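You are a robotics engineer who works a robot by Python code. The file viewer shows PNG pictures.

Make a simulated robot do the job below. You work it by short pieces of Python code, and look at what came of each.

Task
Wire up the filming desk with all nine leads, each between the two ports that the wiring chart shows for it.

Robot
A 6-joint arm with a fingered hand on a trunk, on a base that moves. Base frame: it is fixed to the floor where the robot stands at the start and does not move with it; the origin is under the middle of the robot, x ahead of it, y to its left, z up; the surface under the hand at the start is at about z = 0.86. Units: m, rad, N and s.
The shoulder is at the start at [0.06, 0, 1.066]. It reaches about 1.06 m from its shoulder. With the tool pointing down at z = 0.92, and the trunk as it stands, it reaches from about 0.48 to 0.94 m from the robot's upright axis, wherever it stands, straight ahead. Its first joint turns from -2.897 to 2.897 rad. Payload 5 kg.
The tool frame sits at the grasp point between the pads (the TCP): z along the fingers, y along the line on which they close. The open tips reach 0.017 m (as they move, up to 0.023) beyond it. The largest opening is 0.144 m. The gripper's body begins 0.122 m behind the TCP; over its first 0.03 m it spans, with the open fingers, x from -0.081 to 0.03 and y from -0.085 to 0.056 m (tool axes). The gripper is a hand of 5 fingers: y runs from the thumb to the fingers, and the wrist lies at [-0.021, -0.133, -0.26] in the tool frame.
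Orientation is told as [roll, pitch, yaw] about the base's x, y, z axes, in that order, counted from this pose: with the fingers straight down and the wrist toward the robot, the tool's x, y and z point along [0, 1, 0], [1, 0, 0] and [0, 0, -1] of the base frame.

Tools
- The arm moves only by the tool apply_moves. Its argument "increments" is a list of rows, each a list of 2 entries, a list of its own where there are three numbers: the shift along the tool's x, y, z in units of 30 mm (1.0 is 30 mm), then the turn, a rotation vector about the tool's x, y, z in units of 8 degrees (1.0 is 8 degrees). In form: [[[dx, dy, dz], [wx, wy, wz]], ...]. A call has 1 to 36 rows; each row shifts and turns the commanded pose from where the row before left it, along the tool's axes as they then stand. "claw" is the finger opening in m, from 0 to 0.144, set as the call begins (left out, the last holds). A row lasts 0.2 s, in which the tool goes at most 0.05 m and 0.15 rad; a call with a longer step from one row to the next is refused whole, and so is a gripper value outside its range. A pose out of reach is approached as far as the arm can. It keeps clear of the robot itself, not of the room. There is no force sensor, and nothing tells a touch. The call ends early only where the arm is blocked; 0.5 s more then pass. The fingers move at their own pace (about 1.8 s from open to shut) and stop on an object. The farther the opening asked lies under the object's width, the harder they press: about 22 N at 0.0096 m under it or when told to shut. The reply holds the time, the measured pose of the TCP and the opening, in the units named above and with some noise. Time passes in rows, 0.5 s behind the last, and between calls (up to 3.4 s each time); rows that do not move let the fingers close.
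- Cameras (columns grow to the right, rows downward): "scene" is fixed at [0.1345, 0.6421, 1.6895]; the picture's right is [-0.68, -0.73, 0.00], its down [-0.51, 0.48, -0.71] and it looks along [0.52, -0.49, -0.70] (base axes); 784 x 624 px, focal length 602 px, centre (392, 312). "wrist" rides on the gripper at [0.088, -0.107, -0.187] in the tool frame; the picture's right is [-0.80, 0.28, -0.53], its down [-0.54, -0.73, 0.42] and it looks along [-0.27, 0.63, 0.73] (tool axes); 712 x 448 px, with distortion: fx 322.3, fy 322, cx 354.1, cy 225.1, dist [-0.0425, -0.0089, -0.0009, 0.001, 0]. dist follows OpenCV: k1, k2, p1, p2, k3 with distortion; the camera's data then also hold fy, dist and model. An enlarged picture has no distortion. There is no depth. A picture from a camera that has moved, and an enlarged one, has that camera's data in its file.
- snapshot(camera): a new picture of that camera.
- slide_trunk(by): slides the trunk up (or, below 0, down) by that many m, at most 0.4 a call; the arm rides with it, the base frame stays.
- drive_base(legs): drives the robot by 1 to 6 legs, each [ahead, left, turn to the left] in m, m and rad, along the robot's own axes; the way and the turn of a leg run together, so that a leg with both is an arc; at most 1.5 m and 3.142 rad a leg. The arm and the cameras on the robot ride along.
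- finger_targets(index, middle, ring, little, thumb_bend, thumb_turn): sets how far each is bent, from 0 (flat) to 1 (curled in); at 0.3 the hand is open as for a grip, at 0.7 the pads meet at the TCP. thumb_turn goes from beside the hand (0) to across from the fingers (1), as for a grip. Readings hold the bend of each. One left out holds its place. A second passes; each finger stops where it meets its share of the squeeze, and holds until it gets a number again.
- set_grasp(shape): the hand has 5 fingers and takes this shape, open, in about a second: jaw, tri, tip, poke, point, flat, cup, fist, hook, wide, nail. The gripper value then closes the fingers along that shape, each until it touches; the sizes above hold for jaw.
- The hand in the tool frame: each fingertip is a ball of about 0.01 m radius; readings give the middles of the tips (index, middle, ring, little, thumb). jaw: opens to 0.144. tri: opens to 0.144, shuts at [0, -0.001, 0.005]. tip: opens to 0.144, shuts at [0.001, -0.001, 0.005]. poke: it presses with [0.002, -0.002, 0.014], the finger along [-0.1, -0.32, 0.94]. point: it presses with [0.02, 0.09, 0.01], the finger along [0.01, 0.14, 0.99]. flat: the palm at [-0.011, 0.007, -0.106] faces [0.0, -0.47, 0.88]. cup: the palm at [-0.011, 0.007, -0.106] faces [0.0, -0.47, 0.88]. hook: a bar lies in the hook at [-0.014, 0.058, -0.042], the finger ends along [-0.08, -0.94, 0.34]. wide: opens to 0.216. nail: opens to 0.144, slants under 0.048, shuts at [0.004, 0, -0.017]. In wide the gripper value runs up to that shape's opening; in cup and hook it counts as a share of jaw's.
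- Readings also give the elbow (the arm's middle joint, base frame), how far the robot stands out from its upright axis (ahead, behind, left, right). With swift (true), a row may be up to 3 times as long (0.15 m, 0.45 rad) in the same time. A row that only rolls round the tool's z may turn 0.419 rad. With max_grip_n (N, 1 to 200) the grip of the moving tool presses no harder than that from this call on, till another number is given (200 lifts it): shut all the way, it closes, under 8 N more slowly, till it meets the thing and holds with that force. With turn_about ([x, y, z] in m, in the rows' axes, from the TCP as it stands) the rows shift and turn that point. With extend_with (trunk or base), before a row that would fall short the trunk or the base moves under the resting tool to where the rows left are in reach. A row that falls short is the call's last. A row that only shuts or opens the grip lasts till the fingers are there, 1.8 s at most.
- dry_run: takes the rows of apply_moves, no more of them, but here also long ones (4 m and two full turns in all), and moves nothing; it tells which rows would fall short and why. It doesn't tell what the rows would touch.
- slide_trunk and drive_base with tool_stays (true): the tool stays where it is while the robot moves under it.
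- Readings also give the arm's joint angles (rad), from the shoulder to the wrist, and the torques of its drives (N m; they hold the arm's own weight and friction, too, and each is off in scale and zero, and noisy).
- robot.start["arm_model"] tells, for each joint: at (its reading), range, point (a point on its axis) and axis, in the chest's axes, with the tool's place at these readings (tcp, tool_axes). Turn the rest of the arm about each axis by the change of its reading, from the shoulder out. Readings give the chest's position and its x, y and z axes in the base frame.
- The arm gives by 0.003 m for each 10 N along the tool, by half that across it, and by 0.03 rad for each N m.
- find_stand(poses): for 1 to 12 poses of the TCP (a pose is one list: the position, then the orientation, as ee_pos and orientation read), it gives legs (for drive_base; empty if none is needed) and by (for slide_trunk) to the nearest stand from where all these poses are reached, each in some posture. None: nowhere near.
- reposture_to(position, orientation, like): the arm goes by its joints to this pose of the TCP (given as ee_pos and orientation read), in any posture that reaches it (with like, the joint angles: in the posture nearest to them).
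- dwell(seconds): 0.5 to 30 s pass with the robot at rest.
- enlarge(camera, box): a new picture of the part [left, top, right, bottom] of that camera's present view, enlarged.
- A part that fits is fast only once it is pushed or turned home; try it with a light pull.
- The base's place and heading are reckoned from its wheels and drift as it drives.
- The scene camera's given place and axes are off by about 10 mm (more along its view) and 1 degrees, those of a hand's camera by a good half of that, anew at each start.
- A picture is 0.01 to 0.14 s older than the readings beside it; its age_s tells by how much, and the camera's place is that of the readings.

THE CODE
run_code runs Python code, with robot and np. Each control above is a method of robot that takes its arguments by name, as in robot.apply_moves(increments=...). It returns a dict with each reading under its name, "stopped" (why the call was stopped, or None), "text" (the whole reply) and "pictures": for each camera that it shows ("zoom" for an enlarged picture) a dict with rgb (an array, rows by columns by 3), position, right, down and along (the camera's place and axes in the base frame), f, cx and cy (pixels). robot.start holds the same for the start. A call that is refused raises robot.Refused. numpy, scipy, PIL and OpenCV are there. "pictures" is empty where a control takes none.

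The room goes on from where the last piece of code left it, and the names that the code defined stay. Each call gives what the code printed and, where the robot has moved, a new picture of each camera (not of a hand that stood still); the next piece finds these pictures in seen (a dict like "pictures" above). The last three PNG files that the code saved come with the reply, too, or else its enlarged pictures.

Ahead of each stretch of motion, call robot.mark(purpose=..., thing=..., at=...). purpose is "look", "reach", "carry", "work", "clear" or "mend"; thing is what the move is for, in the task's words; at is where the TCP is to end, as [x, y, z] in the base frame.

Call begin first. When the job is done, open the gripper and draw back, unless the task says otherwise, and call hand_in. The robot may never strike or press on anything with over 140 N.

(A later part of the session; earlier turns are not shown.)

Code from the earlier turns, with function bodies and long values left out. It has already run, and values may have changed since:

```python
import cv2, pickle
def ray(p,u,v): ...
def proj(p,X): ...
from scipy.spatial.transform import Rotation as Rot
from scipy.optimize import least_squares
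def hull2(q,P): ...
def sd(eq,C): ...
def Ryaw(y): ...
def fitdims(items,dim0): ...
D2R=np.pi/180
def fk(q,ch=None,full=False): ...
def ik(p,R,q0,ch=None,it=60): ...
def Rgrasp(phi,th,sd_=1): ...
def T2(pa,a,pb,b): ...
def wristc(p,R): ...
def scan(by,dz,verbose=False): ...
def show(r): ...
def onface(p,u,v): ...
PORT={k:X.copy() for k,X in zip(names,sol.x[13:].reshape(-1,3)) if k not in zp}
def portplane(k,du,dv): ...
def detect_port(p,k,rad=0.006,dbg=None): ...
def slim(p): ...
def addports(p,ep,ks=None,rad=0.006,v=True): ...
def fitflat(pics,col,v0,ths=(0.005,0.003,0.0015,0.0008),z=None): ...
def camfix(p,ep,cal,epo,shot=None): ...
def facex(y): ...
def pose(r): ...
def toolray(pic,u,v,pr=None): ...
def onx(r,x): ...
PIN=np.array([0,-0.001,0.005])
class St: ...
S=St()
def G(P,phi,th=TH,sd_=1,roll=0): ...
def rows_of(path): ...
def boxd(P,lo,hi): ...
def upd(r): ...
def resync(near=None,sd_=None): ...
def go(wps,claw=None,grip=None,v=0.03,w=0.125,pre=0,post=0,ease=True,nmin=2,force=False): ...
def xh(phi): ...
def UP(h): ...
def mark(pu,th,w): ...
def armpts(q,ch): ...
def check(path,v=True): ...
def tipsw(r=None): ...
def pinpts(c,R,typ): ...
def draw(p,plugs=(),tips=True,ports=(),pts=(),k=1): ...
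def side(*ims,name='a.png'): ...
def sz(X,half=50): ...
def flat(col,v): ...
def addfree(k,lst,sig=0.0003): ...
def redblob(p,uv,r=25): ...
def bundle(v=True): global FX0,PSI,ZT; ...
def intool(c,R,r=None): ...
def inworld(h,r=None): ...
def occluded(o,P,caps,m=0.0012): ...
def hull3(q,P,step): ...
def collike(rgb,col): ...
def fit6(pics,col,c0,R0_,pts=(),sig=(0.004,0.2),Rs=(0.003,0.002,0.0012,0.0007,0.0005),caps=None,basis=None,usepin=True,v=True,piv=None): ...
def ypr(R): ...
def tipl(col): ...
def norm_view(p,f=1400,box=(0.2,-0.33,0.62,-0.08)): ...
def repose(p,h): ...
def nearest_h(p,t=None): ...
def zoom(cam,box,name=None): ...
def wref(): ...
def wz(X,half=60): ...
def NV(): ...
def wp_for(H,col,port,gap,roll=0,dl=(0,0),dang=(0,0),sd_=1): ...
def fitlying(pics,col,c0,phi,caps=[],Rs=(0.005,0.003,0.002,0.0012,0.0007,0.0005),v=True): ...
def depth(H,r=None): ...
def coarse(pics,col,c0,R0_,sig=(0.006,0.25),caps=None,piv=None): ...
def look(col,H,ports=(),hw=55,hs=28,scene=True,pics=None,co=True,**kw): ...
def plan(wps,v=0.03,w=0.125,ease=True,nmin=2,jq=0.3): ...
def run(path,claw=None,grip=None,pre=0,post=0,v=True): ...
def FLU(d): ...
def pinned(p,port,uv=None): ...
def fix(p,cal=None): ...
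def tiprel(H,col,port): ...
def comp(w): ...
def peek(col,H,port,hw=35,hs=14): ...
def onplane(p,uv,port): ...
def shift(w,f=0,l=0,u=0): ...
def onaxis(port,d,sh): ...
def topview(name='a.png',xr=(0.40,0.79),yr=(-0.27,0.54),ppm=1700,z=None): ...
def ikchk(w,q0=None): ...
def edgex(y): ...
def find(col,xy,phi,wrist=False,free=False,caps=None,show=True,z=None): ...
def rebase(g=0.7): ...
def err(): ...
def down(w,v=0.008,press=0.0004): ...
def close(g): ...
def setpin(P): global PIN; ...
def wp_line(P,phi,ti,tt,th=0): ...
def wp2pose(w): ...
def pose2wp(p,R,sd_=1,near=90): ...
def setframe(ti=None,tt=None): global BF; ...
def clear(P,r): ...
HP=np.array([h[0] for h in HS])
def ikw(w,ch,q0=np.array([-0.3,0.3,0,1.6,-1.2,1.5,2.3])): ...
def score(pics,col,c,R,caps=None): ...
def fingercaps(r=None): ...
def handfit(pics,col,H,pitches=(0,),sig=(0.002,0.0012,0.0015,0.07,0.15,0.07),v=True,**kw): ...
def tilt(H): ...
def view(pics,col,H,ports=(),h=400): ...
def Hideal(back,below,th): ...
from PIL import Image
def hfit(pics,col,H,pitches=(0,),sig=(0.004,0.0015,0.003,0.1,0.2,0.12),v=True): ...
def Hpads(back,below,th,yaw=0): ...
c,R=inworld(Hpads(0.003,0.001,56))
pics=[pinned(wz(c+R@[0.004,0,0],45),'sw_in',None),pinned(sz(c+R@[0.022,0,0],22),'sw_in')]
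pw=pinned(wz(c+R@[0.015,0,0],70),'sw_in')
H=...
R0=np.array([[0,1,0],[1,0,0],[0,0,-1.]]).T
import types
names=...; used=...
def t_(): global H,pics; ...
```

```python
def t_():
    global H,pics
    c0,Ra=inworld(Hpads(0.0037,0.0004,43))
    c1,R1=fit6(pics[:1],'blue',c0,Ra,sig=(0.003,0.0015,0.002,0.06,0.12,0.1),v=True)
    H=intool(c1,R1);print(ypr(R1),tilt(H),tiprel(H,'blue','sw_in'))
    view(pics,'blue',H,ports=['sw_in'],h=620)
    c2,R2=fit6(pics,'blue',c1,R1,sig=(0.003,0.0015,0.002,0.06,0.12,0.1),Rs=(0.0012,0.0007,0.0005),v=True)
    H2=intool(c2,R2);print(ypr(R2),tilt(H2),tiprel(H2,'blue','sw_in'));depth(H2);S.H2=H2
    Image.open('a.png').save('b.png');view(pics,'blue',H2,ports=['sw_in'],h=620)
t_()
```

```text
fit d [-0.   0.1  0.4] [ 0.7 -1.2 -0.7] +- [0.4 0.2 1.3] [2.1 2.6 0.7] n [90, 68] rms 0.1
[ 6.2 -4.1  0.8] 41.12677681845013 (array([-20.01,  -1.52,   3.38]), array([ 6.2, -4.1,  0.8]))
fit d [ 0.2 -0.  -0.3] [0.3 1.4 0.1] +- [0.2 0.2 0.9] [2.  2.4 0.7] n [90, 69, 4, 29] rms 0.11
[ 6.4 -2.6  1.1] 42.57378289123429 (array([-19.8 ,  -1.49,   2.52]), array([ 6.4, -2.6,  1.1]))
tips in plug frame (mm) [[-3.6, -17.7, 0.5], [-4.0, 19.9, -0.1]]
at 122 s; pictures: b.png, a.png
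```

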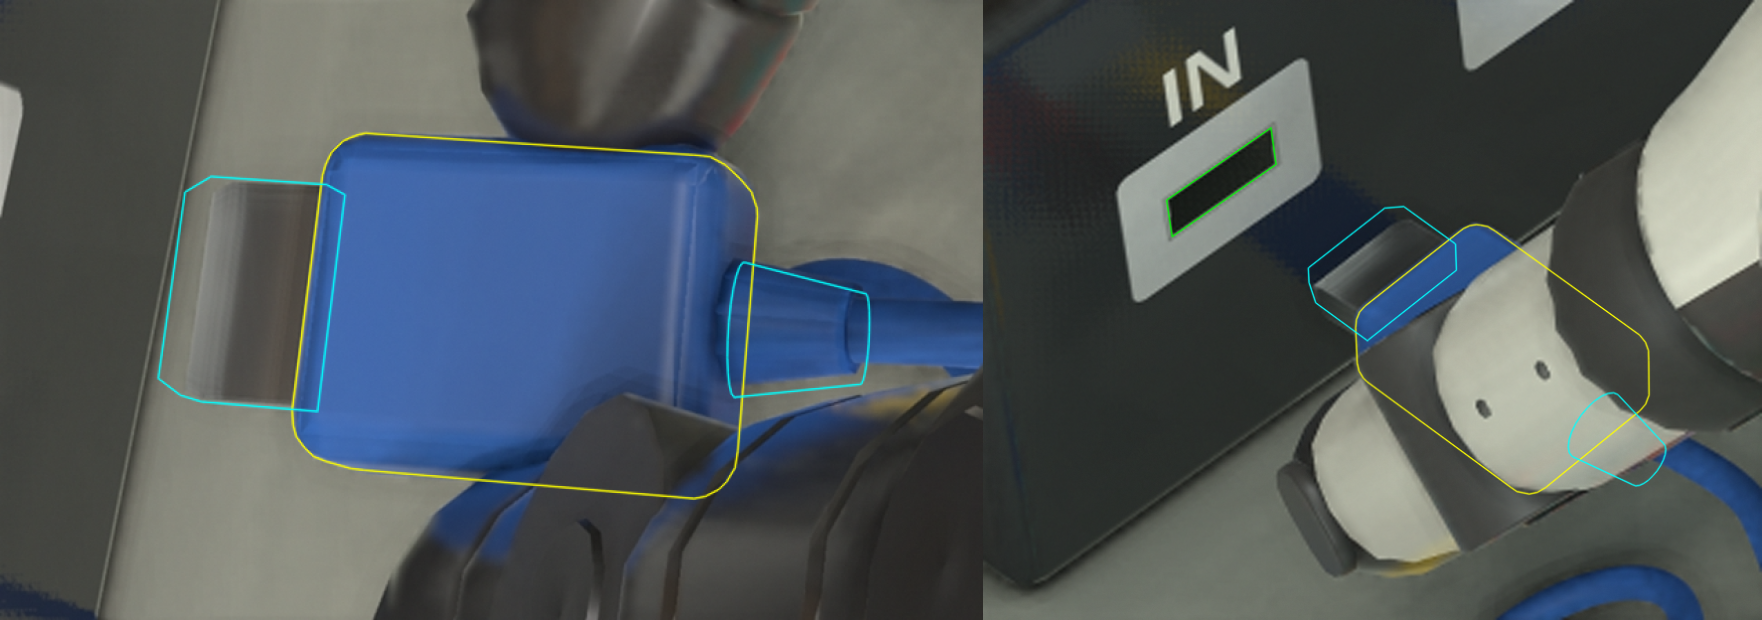

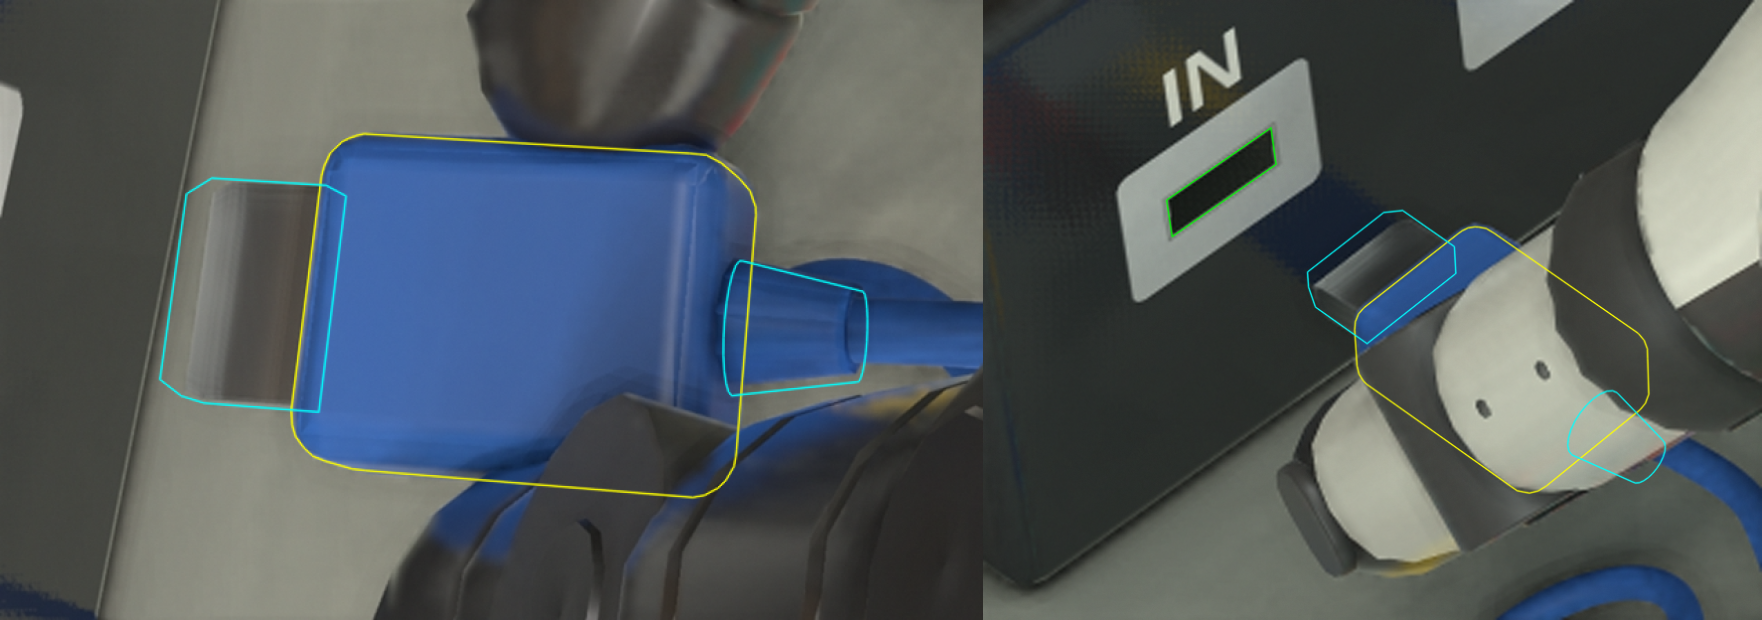

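```python
def view(pics,col,H,ports=(),h=620,raw=False,name='a.png',pts=()):
    c,R=inworld(H);ims=[p['rgb'] if raw else draw(p,[(col,c,R)],tips=False,ports=ports,pts=pts) for p in pics]
    out=[cv2.resize(i,(int(round(i.shape[1]*h/i.shape[0])),h),interpolation=cv2.INTER_CUBIC) for i in ims]
    S.disp=[];o=0
    for i,j in zip(ims,out): S.disp.append((o,h/i.shape[0],j.shape[1]));o+=j.shape[1]
    Image.fromarray(np.hstack(out)).save(name);S.pics=pics
def dp(x,y):
    for i,(o,k,w_) in enumerate(S.disp):
        if o<=x<o+w_: return i,np.array([x-o,y])/k
def mfit(col,H,pts,pics=None,usepin=False,sig=(0.003,0.0015,0.002,0.06,0.15,0.1),Rs=(0.0012,0.0007,0.0005),nb=1):
    pics=pics or S.pics;c,R=inworld(H);P=[(dp(*uv)[0],np.array(X)/1000,dp(*uv)[1]) for X,uv in pts]
    c,R=fit6(pics,col,c,R,pts=P,sig=sig,Rs=Rs,usepin=usepin)
    H2=intool(c,R);print('ypr',ypr(R),'tilt %.1f'%tilt(H2),'res px',[(proj(fix(pics[i]),c+R@X)-uv).round(1).tolist() for i,X,uv in P]);depth(H2);return H2
view(pics,'blue',H)
H=mfit('blue',Hpads(0.0037,0.0004,50),[((24,0,1.25),(201,290)),((-22,0,0),(854,331)),((24,6,1.25),(1315,289))])
print(tiprel(H,'blue','sw_in'));view(pics,'blue',H,ports=['sw_in'])
```

```text
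fit d [-1.   0.2  2.5] [ 1.3  3.2 -0.9] +- [0.3 0.1 0.7] [2.1 0.8 0.2] n [89, 3] rms 0.19
ypr [6.1 7.4 1.3] tilt 52.6 res px [[-1.2, 0.1], [-0.3, 0.5], [0.1, 0.4]]
tips in plug frame (mm) [[-2.3, -17.8, -1.8], [-2.9, 19.7, -2.7]]
(array([-20.94,  -1.59,   0.24]), array([6.1, 7.4, 1.3]))
at 122 s; pictures: a.png
```

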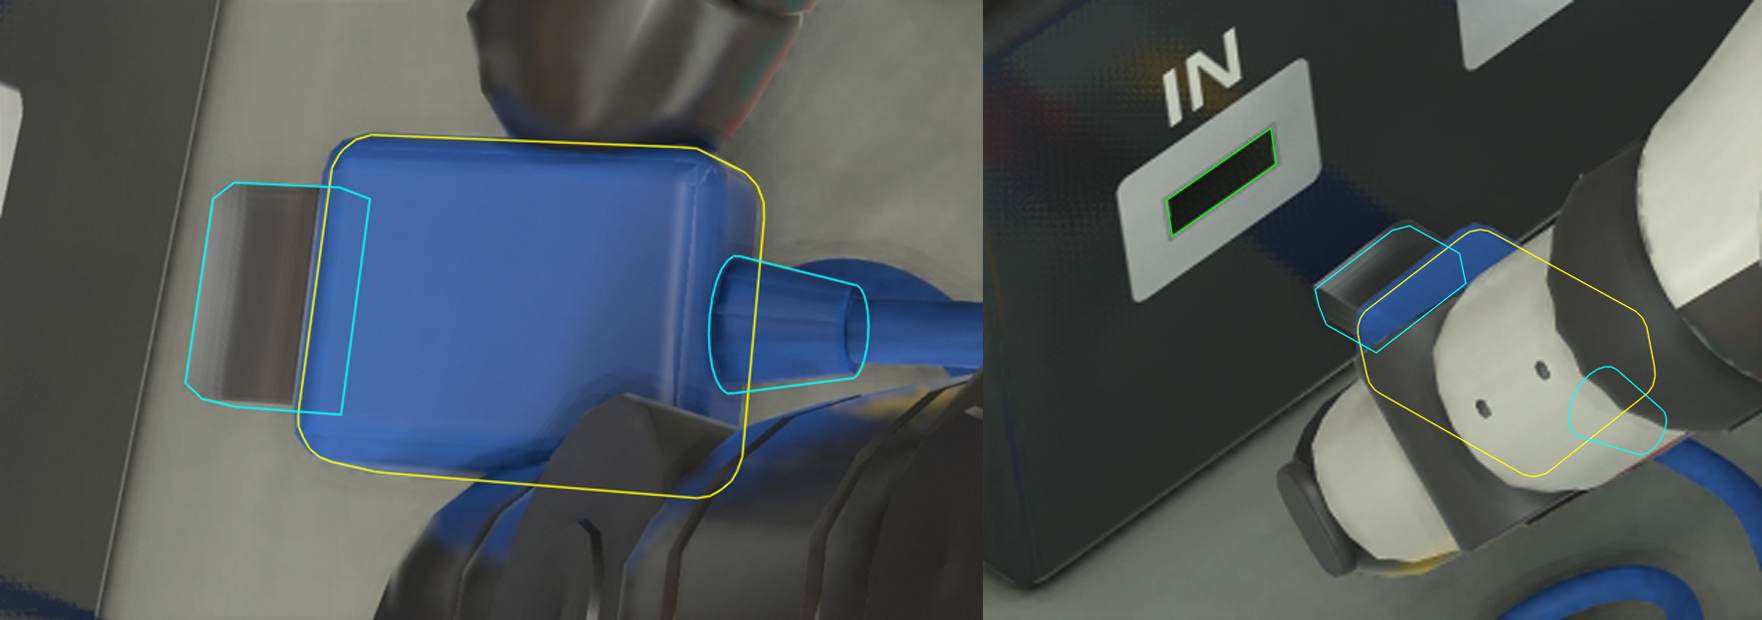

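```python
HP0=HP.copy()
def handmodel(T_):
    global HP
    HP=HP0.copy()
    if T_:
        HP[0]=[0.0075,-0.001,-0.002];HP[1]=[-0.004,-0.036,0.007];HP[2]=[0.0075,0.016,-0.014];HP[5]=[-0.003,-0.055,-0.02]
handmodel(True)
wg=comp(wp_for(H,'blue','sw_in',0.003));print(wg)
mark('work','blue lead',wp_for(H,'blue','sw_in',-0.010))
r=go([wg],v=0.012)
def peek2(col,H,port,hw=48,hs=20,raw=False):
    c,R=inworld(H);a=pinned(wz(PORT[port]-0.016*NV(),hw),port);b=pinned(sz(PORT[port]-0.008*NV(),hs),port);view([a,b],col,H,[port],raw=raw);print(tiprel(H,col,port))
peek2('blue',H,'sw_in')
```

```text
[ 0.719   0.2467  0.9073 -1.2391 52.41    1.     -0.8326]
rows 4 clear rack/shelf/chart/table [0.017 0.066 0.075 0.012] [(3, 1), (0, 18), (0, 18), (3, 13)] lim 0.55 q6 1.11 dq 0.12 err 0.0000 [-0.34  0.07  1.74 -1.08  1.11  2.45]
t 123.3 err mm [ 2.6  0.  -2.1] mrad [-3.  0.  6.] w 0.023 tq [0.21, -20.13, 0.9, -18.21, -2.27, -1.24, -0.36]
(array([-1.7 ,  0.32, -1.84]), array([2.9, 0.2, 0.1]))
at 123 s; pictures: scene, wrist, a.png
```

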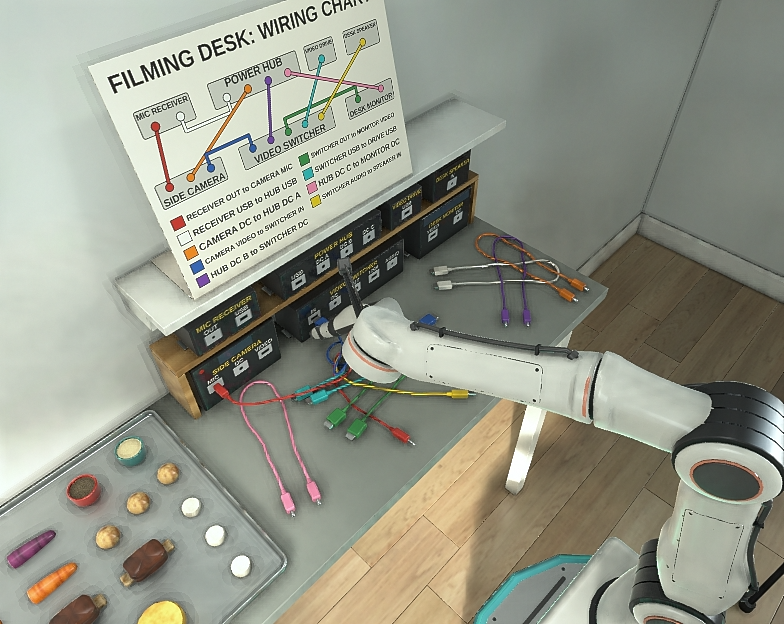

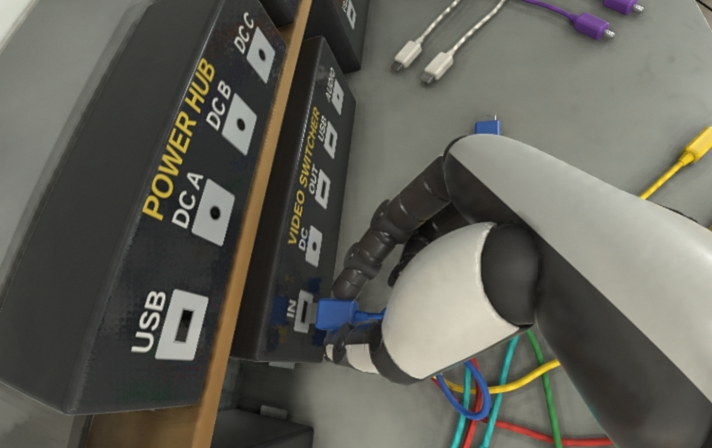

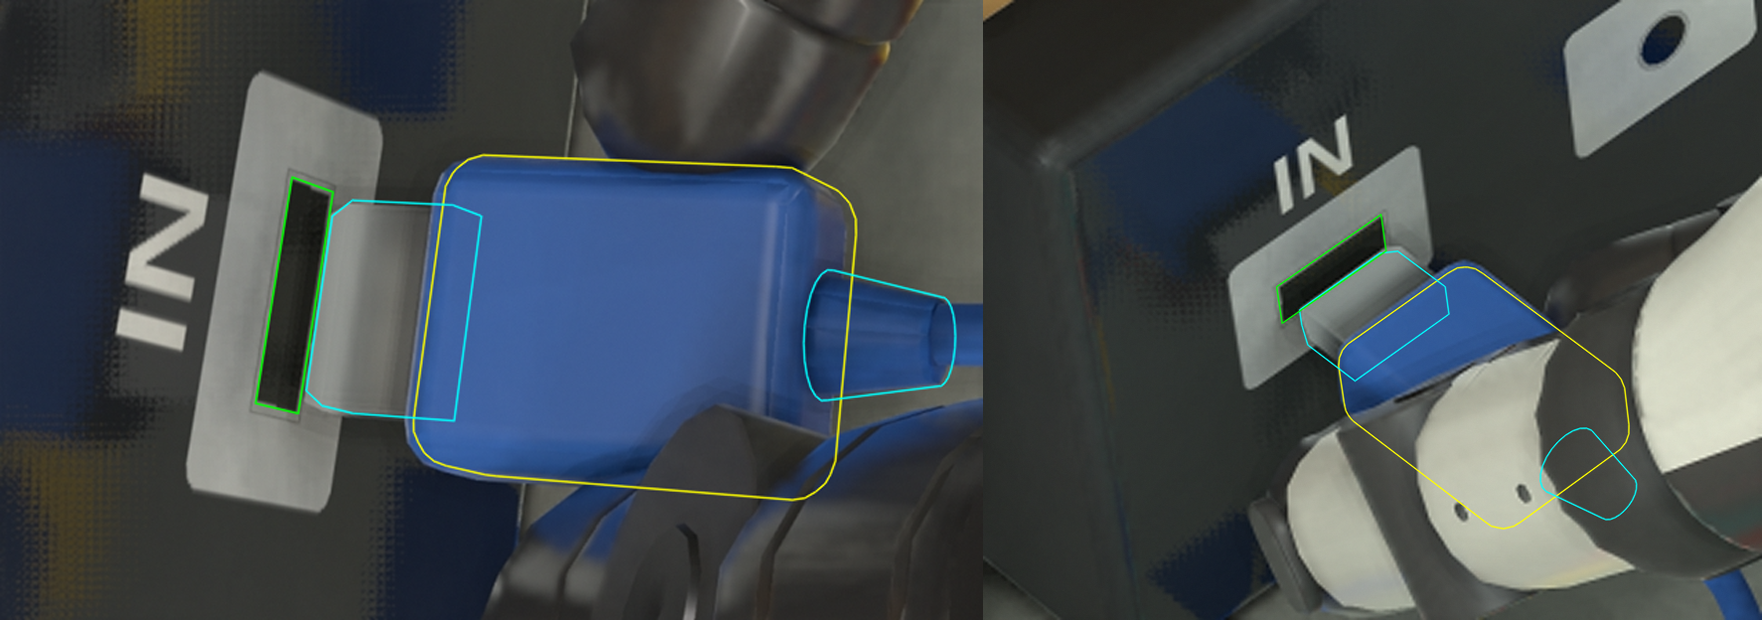

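```python
wa=shift(S.w,0.0003,-0.0003,0.0019)
r=go([wa],v=0.01,nmin=1)
peek2('blue',H,'sw_in')
```

```text
rows 1 clear rack/shelf/chart/table [0.017 0.071 0.08  0.014] [(0, 1), (0, 18), (0, 18), (0, 13)] lim 0.56 q6 1.11 dq 0.01 err 0.0000 [-0.34  0.07  1.74 -1.08  1.11  2.45]
t 123.9 err mm [ 0.1 -0.5 -1.3] mrad [-3.  0.  6.] w 0.023 tq [-0.31, -19.78, 0.84, -18.64, -2.35, -1.01, -0.4]
port not found in wrist
port not found in scene
(array([-3.93, -0.39,  0.86]), array([2.9, 0.2, 0.1]))
at 124 s; pictures: scene, wrist, a.png
```

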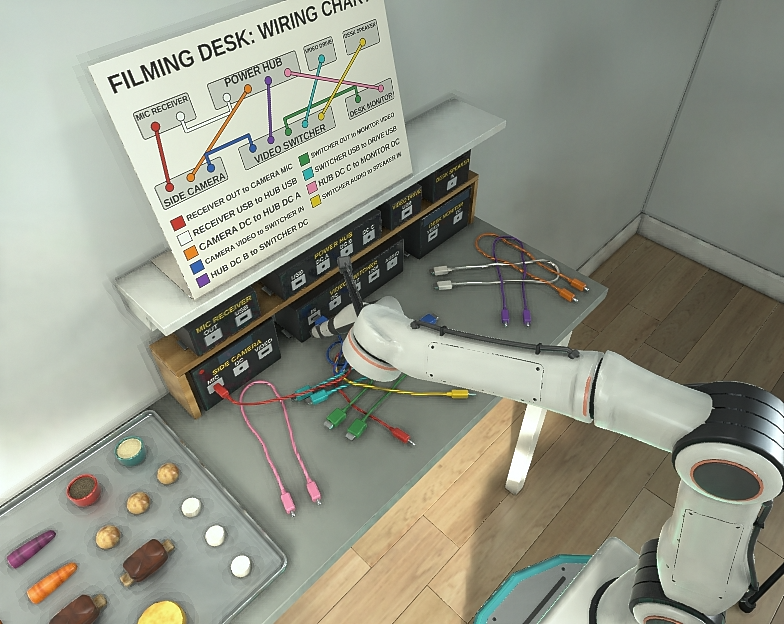

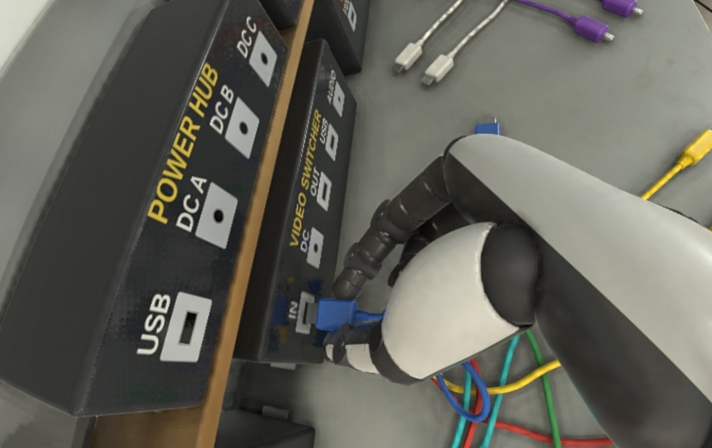

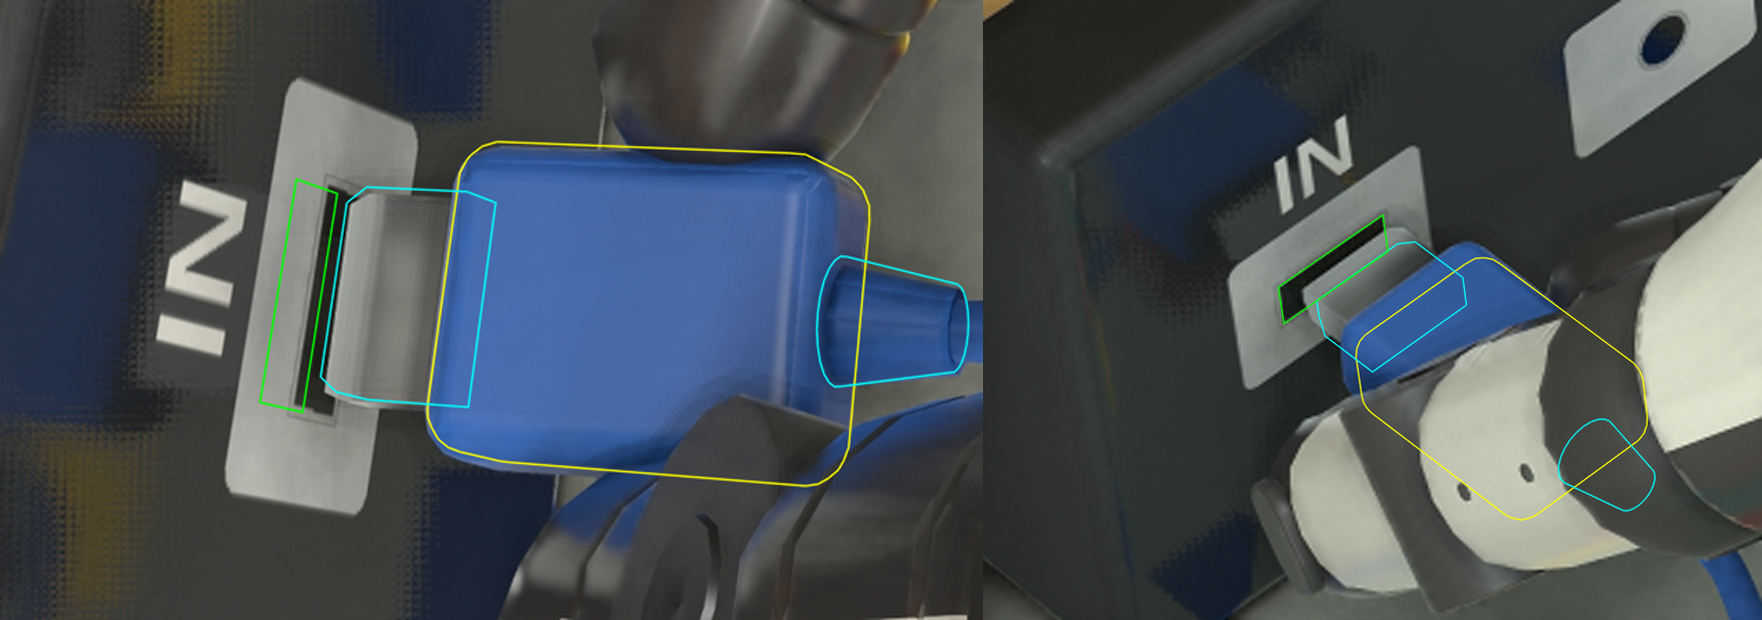

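```python
r_s=robot.snapshot(camera='wrist'); print(r_s.keys(), r_s.get('ee_pos'))
def rect(p,k,n=220,ppm=10000):
    q=fix(p);DU,DV=np.meshgrid((np.arange(2*n+1)-n)/ppm,-(np.arange(2*n+1)-n)/ppm)
    o=portplane(k,0,0);e=(portplane(k,0.01,0)-o)/0.01
    P=o+DU[...,None]*e+DV[...,None]*np.array([0,0,1.])
    uv=proj(q,P.reshape(-1,3)).reshape(2,*DU.shape).astype(np.float32)
    return cv2.remap(p['rgb'],uv[0]-0.5,uv[1]-0.5,cv2.INTER_LINEAR)
def plate_edges(im,a=0.014,b=0.0085,rng=45):
    g=cv2.GaussianBlur(im.min(2).astype(np.float32),(0,0),1.5);n=im.shape[0]//2;A=int(a*1e4);B=int(b*1e4)
    def pk(v,c):
        lo=max(1,c-rng);i=lo+int(np.argmax(v[lo:c+rng]));d=v[i-1]-2*v[i]+v[i+1];return i+(0.5*(v[i-1]-v[i+1])/d if d<0 else 0),v[i]
    gy=np.gradient(g,axis=0);gx=np.gradient(g,axis=1)
    top,st=pk(np.median(gy[:,n-A+35:n+A-35],axis=1),n-B);r0=int(top)+20;r1=int(top)+55
    lf,sl=pk(np.median(gx[r0:r1],axis=0),n-A);rt,sr=pk(-np.median(gx[r0:r1],axis=0),n+A)
    return (n-top)/1e4,(lf-n)/1e4,(rt-n)/1e4,(st,sl,sr)
def t_():
    ims=[]
    for k in PORT:
        p=sz(PORT[k],18)
        if detect_port(p,k) is None: print(k,'hidden');continue
        p=pinned(p,k);im=rect(p,k);ims.append(cv2.resize(im,(220,220)))
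        e=plate_edges(im,0.012,0.009,50);print(k,(1000*np.array(e[:3])).round(2),np.round(e[3],1))
    while len(ims)%6: ims.append(0*ims[0])
    Image.fromarray(np.vstack([np.hstack(ims[i:i+6]) for i in range(0,len(ims),6)])).save('a.png')
t_()
```

```text
dict_keys(['stopped', 'text', 'taken', 'pictures']) None
rec_out [ 10.37 -14.08  14.  ] [27.1 29.1 30.2]
rec_usb [ 10.37 -14.1   14.  ] [27.4 28.2 31.8]
cam_mic hidden
cam_dc [ 10.42 -14.11  13.99] [23.5 27.5 25.2]
cam_vid [ 10.46 -14.13  13.97] [24.5 28.3 27. ]
hub_usb [ 10.41 -14.22  13.89] [28.5 29.4 24.6]
hub_a [ 10.36 -14.22  13.89] [21.3 19.8 21. ]
sw_in hidden
sw_dc [ 10.44 -14.28  13.86] [16.  16.2 17.9]
sw_out hidden
sw_usb [ 10.46 -14.36  13.68] [20.8 20.6 19.9]
sw_aud [ 10.52 -14.31  13.65] [19.3 18.5 18.2]
hub_b [ 10.39 -14.22  13.81] [22.1 23.6 18.6]
hub_c [ 10.4  -14.3   13.86] [23.2 19.2 21.3]
drv_usb [ 10.46 -14.44  13.77] [23.2 19.8 17.5]
spk_in [ 10.45 -14.56  13.62] [18.9 15.1 17.4]
mon_vid [ 10.46 -14.32  13.81] [18.7 21.9 15.1]
mon_dc [ 10.48 -14.56  13.7 ] [18.6 15.4 16.4]
at 124 s; pictures: a.png
```

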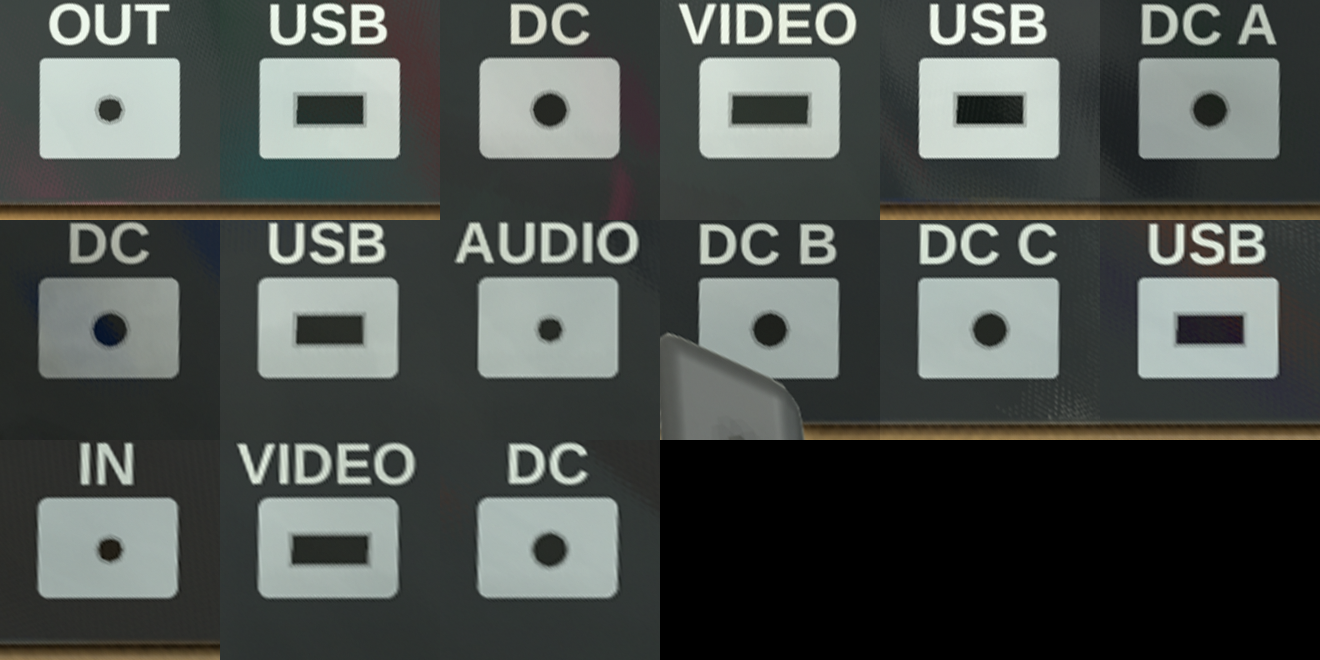

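```python
def t_():
    for h in S.hist[-8:]:
        o=fk(np.array(h['joint angles']),np.array(h['chest position']));print(h['t'],((np.array(h['ee_pos'])-o[0])*1000).round(1),h['chest position'],h['joint angles'])
    for k in('sw_dc','hub_usb','hub_a','sw_out'):
        p=wz(PORT[k],48);p=pinned(p,k);e=plate_edges(rect(p,k),0.014,0.0104);print(k,(1000*np.array(e[:3])).round(2),np.round(e[3],1),p.get('shift'))
t_()
```

```text
111.2 [-0.   0.6  0.1] [0.0016, 0.1472, 0.9152] [0.134, 0.386, 0.0, 1.468, -0.592, 2.093, 2.608]
112.5 [-0.7  1.1 -0.4] [0.0015, 0.1471, 0.9153] [0.134, 0.382, 0.0, 1.47, -0.59, 2.087, 2.611]
114.2 [-1.  -0.5  0. ] [0.0014, 0.1473, 0.9152] [0.003, 0.166, 0.0, 1.717, -0.834, 1.953, 2.616]
116.8 [ 0.1  0.6 -0.2] [0.0005, 0.1471, 0.7974] [0.005, 0.141, 0.0, 1.459, -1.117, 2.4, 2.285]
119.2 [ 0.4 -0.8  0.1] [0.0004, 0.1487, 0.7984] [-0.398, -0.339, 0.0, 2.253, -1.398, 1.829, 2.96]
122.2 [ 0.2  1.  -0.9] [0.001, 0.1465, 0.798] [-0.302, 0.056, 0.0, 1.682, -0.946, 1.196, 2.173]
123.3 [ 1.9  1.6 -2. ] [0.001, 0.1465, 0.798] [-0.34, 0.068, 0.0, 1.744, -1.082, 1.098, 2.449]
123.9 [-0.2  0.7 -1.3] [0.001, 0.1465, 0.798] [-0.34, 0.068, 0.0, 1.738, -1.08, 1.105, 2.438]
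sw_dc [ 10.54 -14.17  13.88] [24.6 21.1 27. ] [0.0018 0.0001 0.0011]
hub_usb [ 10.31 -13.03  13.06] [28.1 39.  24.7] [ 0.0016 -0.0002  0.0017]
hub_a [ 10.34 -14.2   14.05] [26.1 21.3 25.9] [0.0015 0.0002 0.0016]
sw_out [ 10.55 -14.24  13.79] [24.4 28.1 25.6] [0.0017 0.0001 0.001 ]
at 124 s; pictures: 301_zoom.png, 302_zoom.png, 303_zoom.png
```

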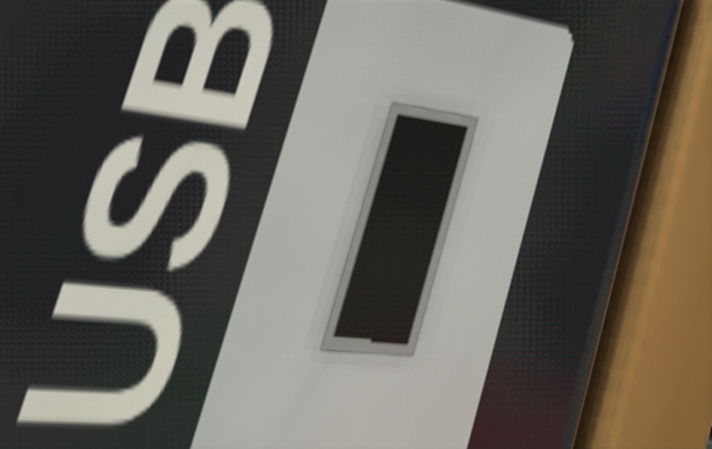

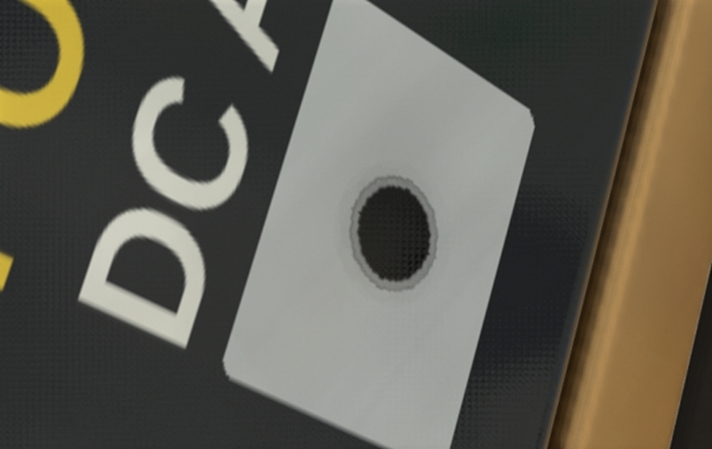

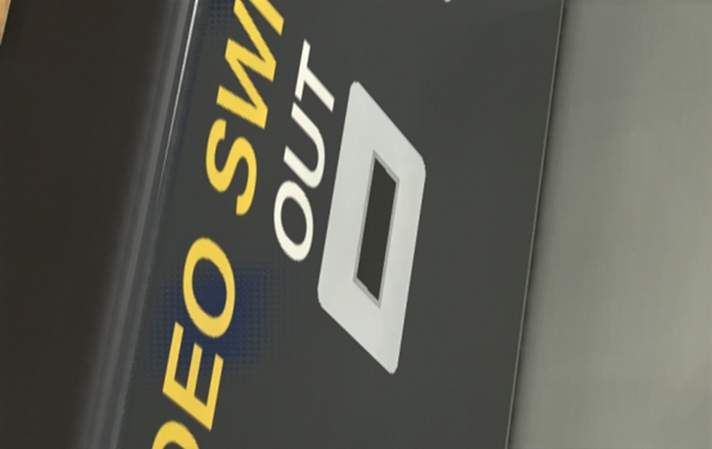

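```python
def plate_uv(p,k):
    q=fix(p);h,w_=p['rgb'].shape[:2]
    for du,dv in((-.0165,.012),(.0165,.012),(-.0165,.003),(.0165,.003)):
        u=proj(q,portplane(k,du,dv))
        if not(0<u[0]<w_ and 0<u[1]<h): return None
    t,l,r_,st=plate_edges(rect(p,k),0.014,0.0104,50)
    if min(st)<7 or abs(r_-l-0.0281)>0.0011: return None
    return proj(q,portplane(k,(l+r_)/2+0.00015,t-0.01045))
def pin2(p,k):
    uv=plate_uv(p,k)
    return pinned(p,k,uv)
def setpose(p,R):
    if 'ee_raw' not in S.last: S.last=dict(S.last);S.last['ee_raw']=(S.last['ee_pos'],S.last['orientation'])
    S.last['ee_pos']=list(p);S.last['orientation']=list(Rot.from_matrix(R@R0.T).as_euler('xyz'))
def loc(skip=(),v=True,main=None):
    "locate the hand from the port plates in the wrist view"
    if 'ee_raw' in S.last: S.last['ee_pos'],S.last['orientation']=S.last['ee_raw']
    p0,Ra=pose(S.last);q0=fix(wref());ob=[]
    for k in PORT:
        d=(PORT[k]-q0['position'])@q0['along']
        if k in skip or d<0.03 or np.linalg.norm(PORT[k]-q0['position'])>0.36: continue
        if d/np.linalg.norm(PORT[k]-q0['position'])<0.6: continue
        u=proj(q0,PORT[k])
        if not(15<u[0]<697 and 15<u[1]<433): continue
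        p=wz(PORT[k],max(36,int(322*0.042/d)));uv=plate_uv(p,k)
        if uv is not None: ob.append((k,p,uv,d))
    piv=p0+Ra@PIN
    def ap(x):
        dR=Rot.from_rotvec(x[3:]).as_matrix();return piv+x[:3]+dR@(p0-piv),dR@Ra
    def res(x):
        pp,RR=ap(x);h={'ee_pos':pp,'orientation':Rot.from_matrix(RR@R0.T).as_euler('xyz')}
        return np.array([(proj(fix(repose(dict(p),h)),PORT[k])-uv)/p['f']*d*1000 for k,p,uv,d in ob]).reshape(-1,2)
    wt=np.array([3. if o[0]==main else 1. for o in ob])[:,None]
    sg=np.r_[[0.002]*3,[0.008]*3]
    so=least_squares(lambda x:np.r_[(res(x)*wt).ravel()/0.2,x/sg],np.zeros(6),x_scale=sg,loss='soft_l1');x=so.x
    cov=np.sqrt(np.diag(np.linalg.inv(so.jac.T@so.jac)))
    if v: print('loc d',(x[:3]*1000).round(1),(x[3:]*1000).round(0),'+-',(cov[:3]*1000).round(1),{o[0]:float(np.linalg.norm(e).round(2)) for o,e in zip(ob,res(x))})
    setpose(*ap(x))
def peek2(col,H,port,hw=48,hs=20,raw=False):
    a=pin2(wz(PORT[port]-0.016*NV(),hw),port);b=pin2(sz(PORT[port]-0.008*NV(),hs),port);view([a,b],col,H,[port],raw=raw);print('tip F,L,U',*tiprel(H,col,port),'shift',np.round(1000*np.array(a.get('shift',0)),1))
loc(main='sw_in'); peek2('blue',H,'sw_in')
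```

```text
loc d [1.6 0.3 1.5] [ 1.  3. -2.] +- [0.1 0.1 0.2] {'hub_usb': 0.16, 'hub_a': 0.01, 'sw_in': 0.02, 'sw_dc': 0.07, 'sw_out': 0.05, 'sw_usb': 0.05, 'sw_aud': 0.08, 'hub_b': 0.02, 'hub_c': 0.05}
tip F,L,U [-2.29 -0.19  2.24] [2.8 0.4 0.2] shift [0.1 0.  0. ]
at 124 s; pictures: a.png
```

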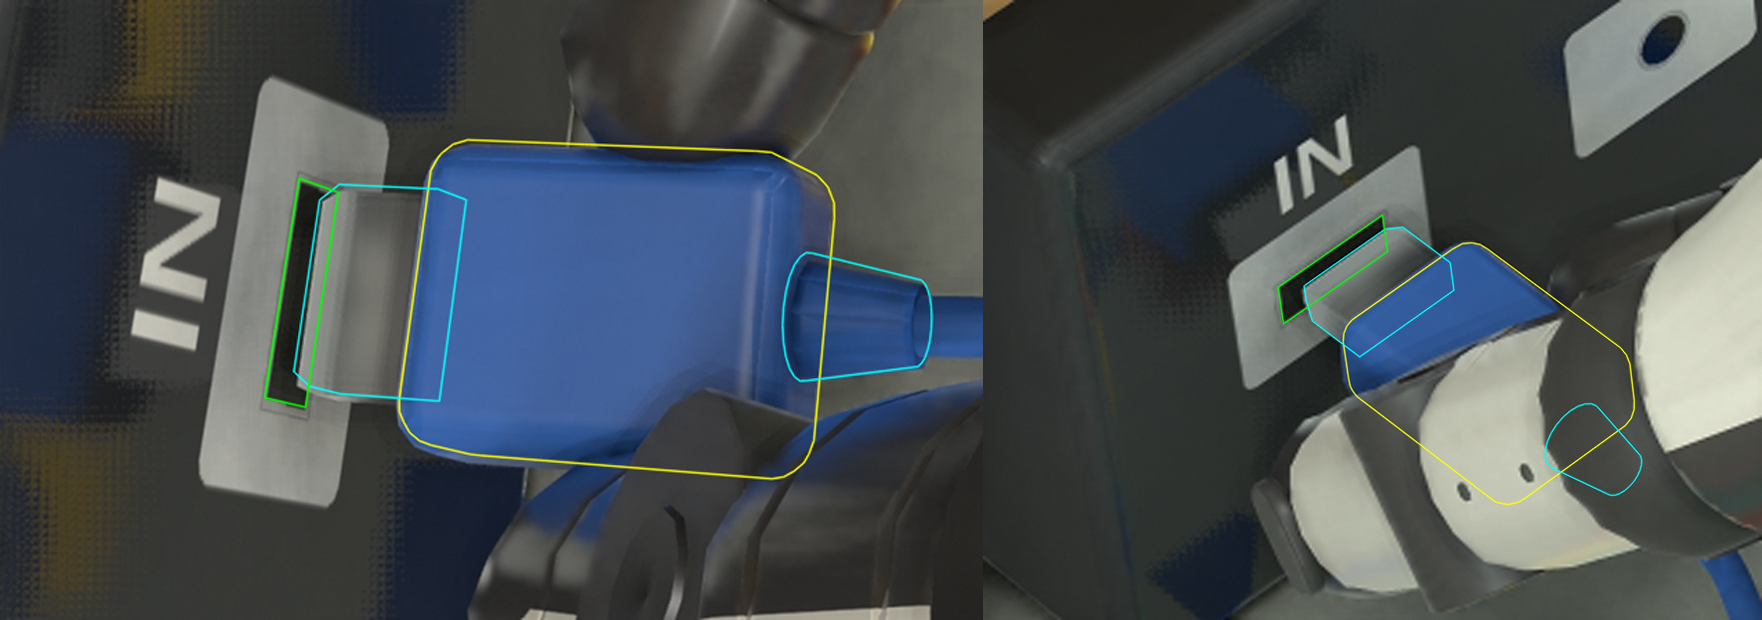

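```python
def tipview(port,hw=26,hs=12,back=0.003):
    a=pin2(wz(PORT[port]-0.016*NV(),48),port);b=pin2(sz(PORT[port]-0.008*NV(),20),port)
    a2=wz(PORT[port]-back*NV(),hw);b2=sz(PORT[port]-back*NV(),hs);a2['shift']=a.get('shift',0);b2['shift']=b.get('shift',0)
    view([a2,b2],'blue',H,raw=True)
tipview('sw_in')
```

```text
at 124 s; pictures: a.png
```

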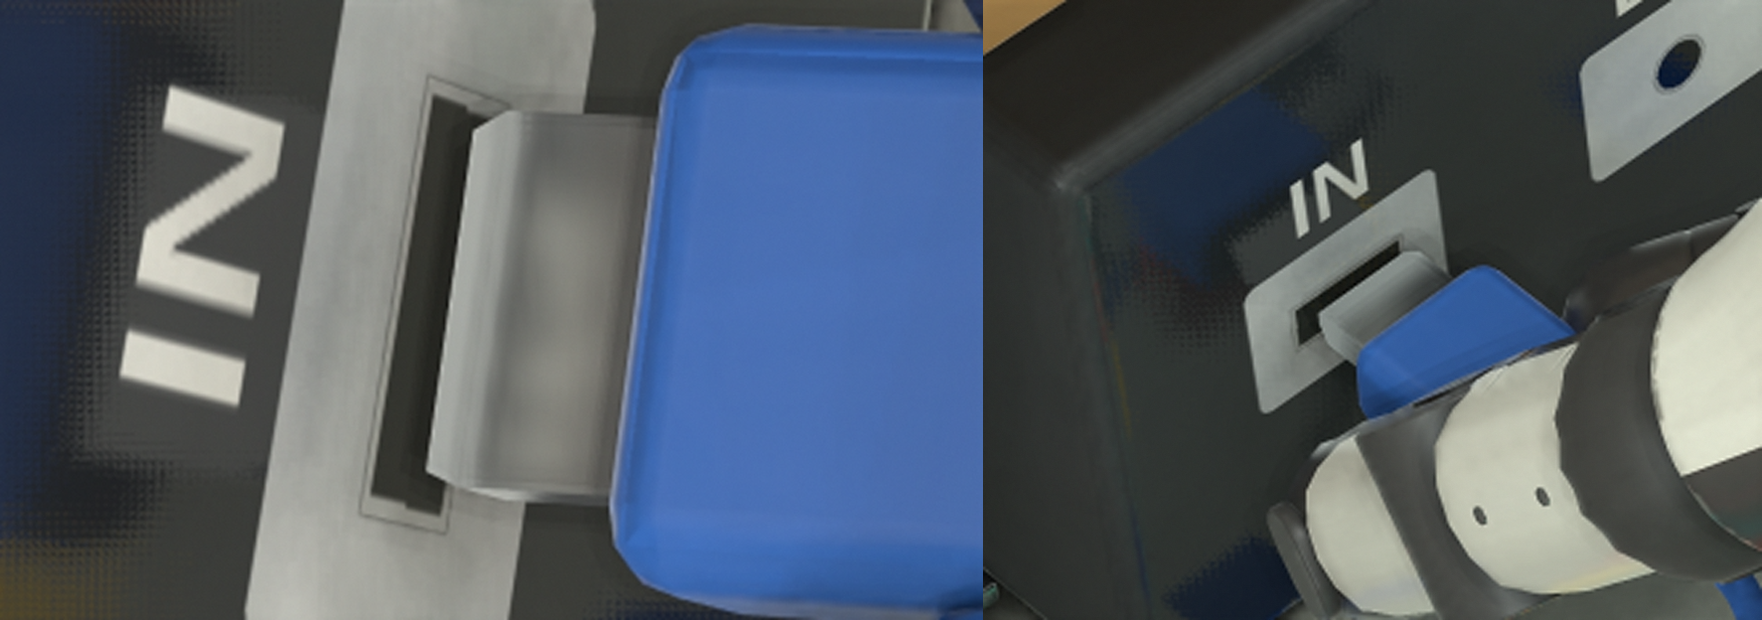

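```python
def tri2(a,b,port):
    (i,u),(j,v)=dp(*a),dp(*b);o1,d1=ray(fix(S.pics[i]),*u);o2,d2=ray(fix(S.pics[j]),*v)
    t=np.linalg.lstsq(np.c_[d1,-d2],o2-o1,rcond=None)[0];X1=o1+t[0]*d1;X2=o2+t[1]*d2
    print('F,L,U',(1000*FLU((X1+X2)/2-PORT[port])).round(2),'miss %.2f'%(1000*np.linalg.norm(X1-X2)));return (X1+X2)/2
A_=tri2((426,470),(1319,316),'sw_in');B_=tri2((473,129),(1405,253),'sw_in');print(np.linalg.norm(A_-B_))
```

```text
F,L,U [-3.03  6.68  3.78] miss 0.29
F,L,U [-2.99 -6.1   4.19] miss 0.24
0.012782707680304838
at 124 s; pictures: none, as the robot has not moved
```

```python
wa=shift(S.w,0.0022,-0.0002,-0.0024); wb=shift(wa,0.0035)
r=run([wa,wb])
loc(main='sw_in'); peek2('blue',H,'sw_in'); print(r['fingertips'][0],r['fingertips'][4])
```

```text
t 124.6 err mm [ 0.9 -0.9  0. ] mrad [-3.  0.  6.] w 0.0227 tq [-0.05, -20.07, 1.15, -18.17, -2.4, -1.42, -0.36]
loc d [0.1 1.  0.4] [ 1.  3. -2.] +- [0.1 0.1 0.2] {'hub_usb': 0.15, 'hub_a': 0.01, 'sw_in': 0.02, 'sw_dc': 0.04, 'sw_out': 0.02, 'sw_usb': 0.03, 'sw_aud': 0.07, 'hub_b': 0.03, 'hub_c': 0.05}
tip F,L,U [ 2.65 -0.08  0.11] [2.8 0.4 0.2] shift [-0.  0. -0.]
[0.008, 0.0007, 0.0001] [-0.0053, -0.0338, 0.0066]
at 125 s; pictures: scene, wrist, a.png
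```

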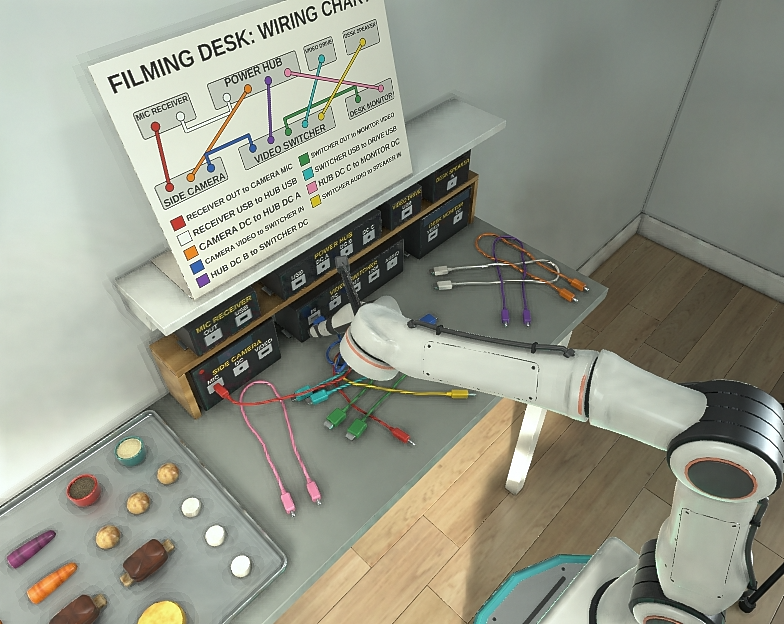

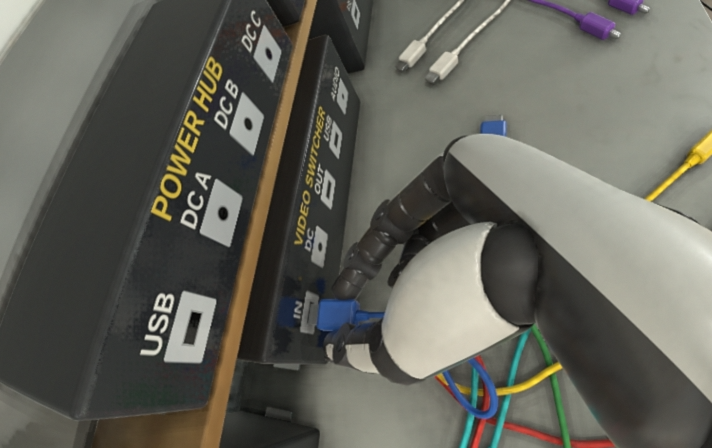

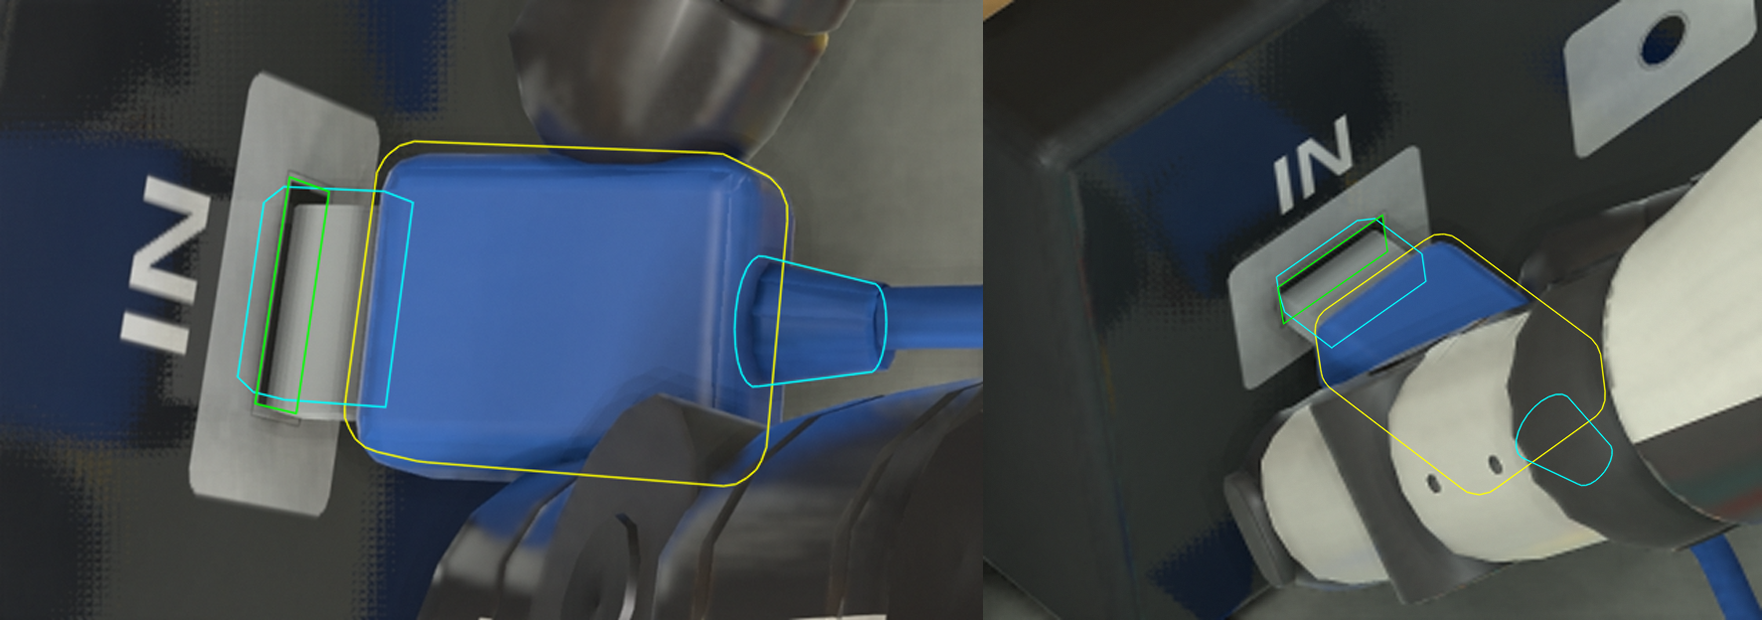

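```python
wa=shift(S.w,0.0025,0.0001,0.0003);wa[3]-=2; wb=shift(wa,0.0025);wc=shift(wb,0.002)
r=run([wa,wb,wc])
loc(main='sw_in'); peek2('blue',H,'sw_in'); print(r['fingertips'][0],r['fingertips'][4],FLU(err())*1000)
```

```text
t 125.7 err mm [ 1.2  0.1 -0.2] mrad [-5. -1.  3.] w 0.0214 tq [-1.03, -20.25, 0.88, -19.0, -2.65, -1.28, -0.28]
loc d [0.1 0.2 0.5] [3. 4. 1.] +- [0.1 0.1 0.2] {'hub_usb': 0.15, 'hub_a': 0.0, 'sw_in': 0.02, 'sw_dc': 0.05, 'sw_out': 0.05, 'sw_usb': 0.04, 'sw_aud': 0.06, 'hub_b': 0.02, 'hub_c': 0.04}
tip F,L,U [ 9.97 -0.66  0.25] [0.8 0.5 0.1] shift [-0.  0. -0.]
[0.0076, 0.0, -0.0008] [-0.0042, -0.0332, 0.0072] [1.3548 0.3134 0.3105]
at 126 s; pictures: scene, wrist, a.png
```

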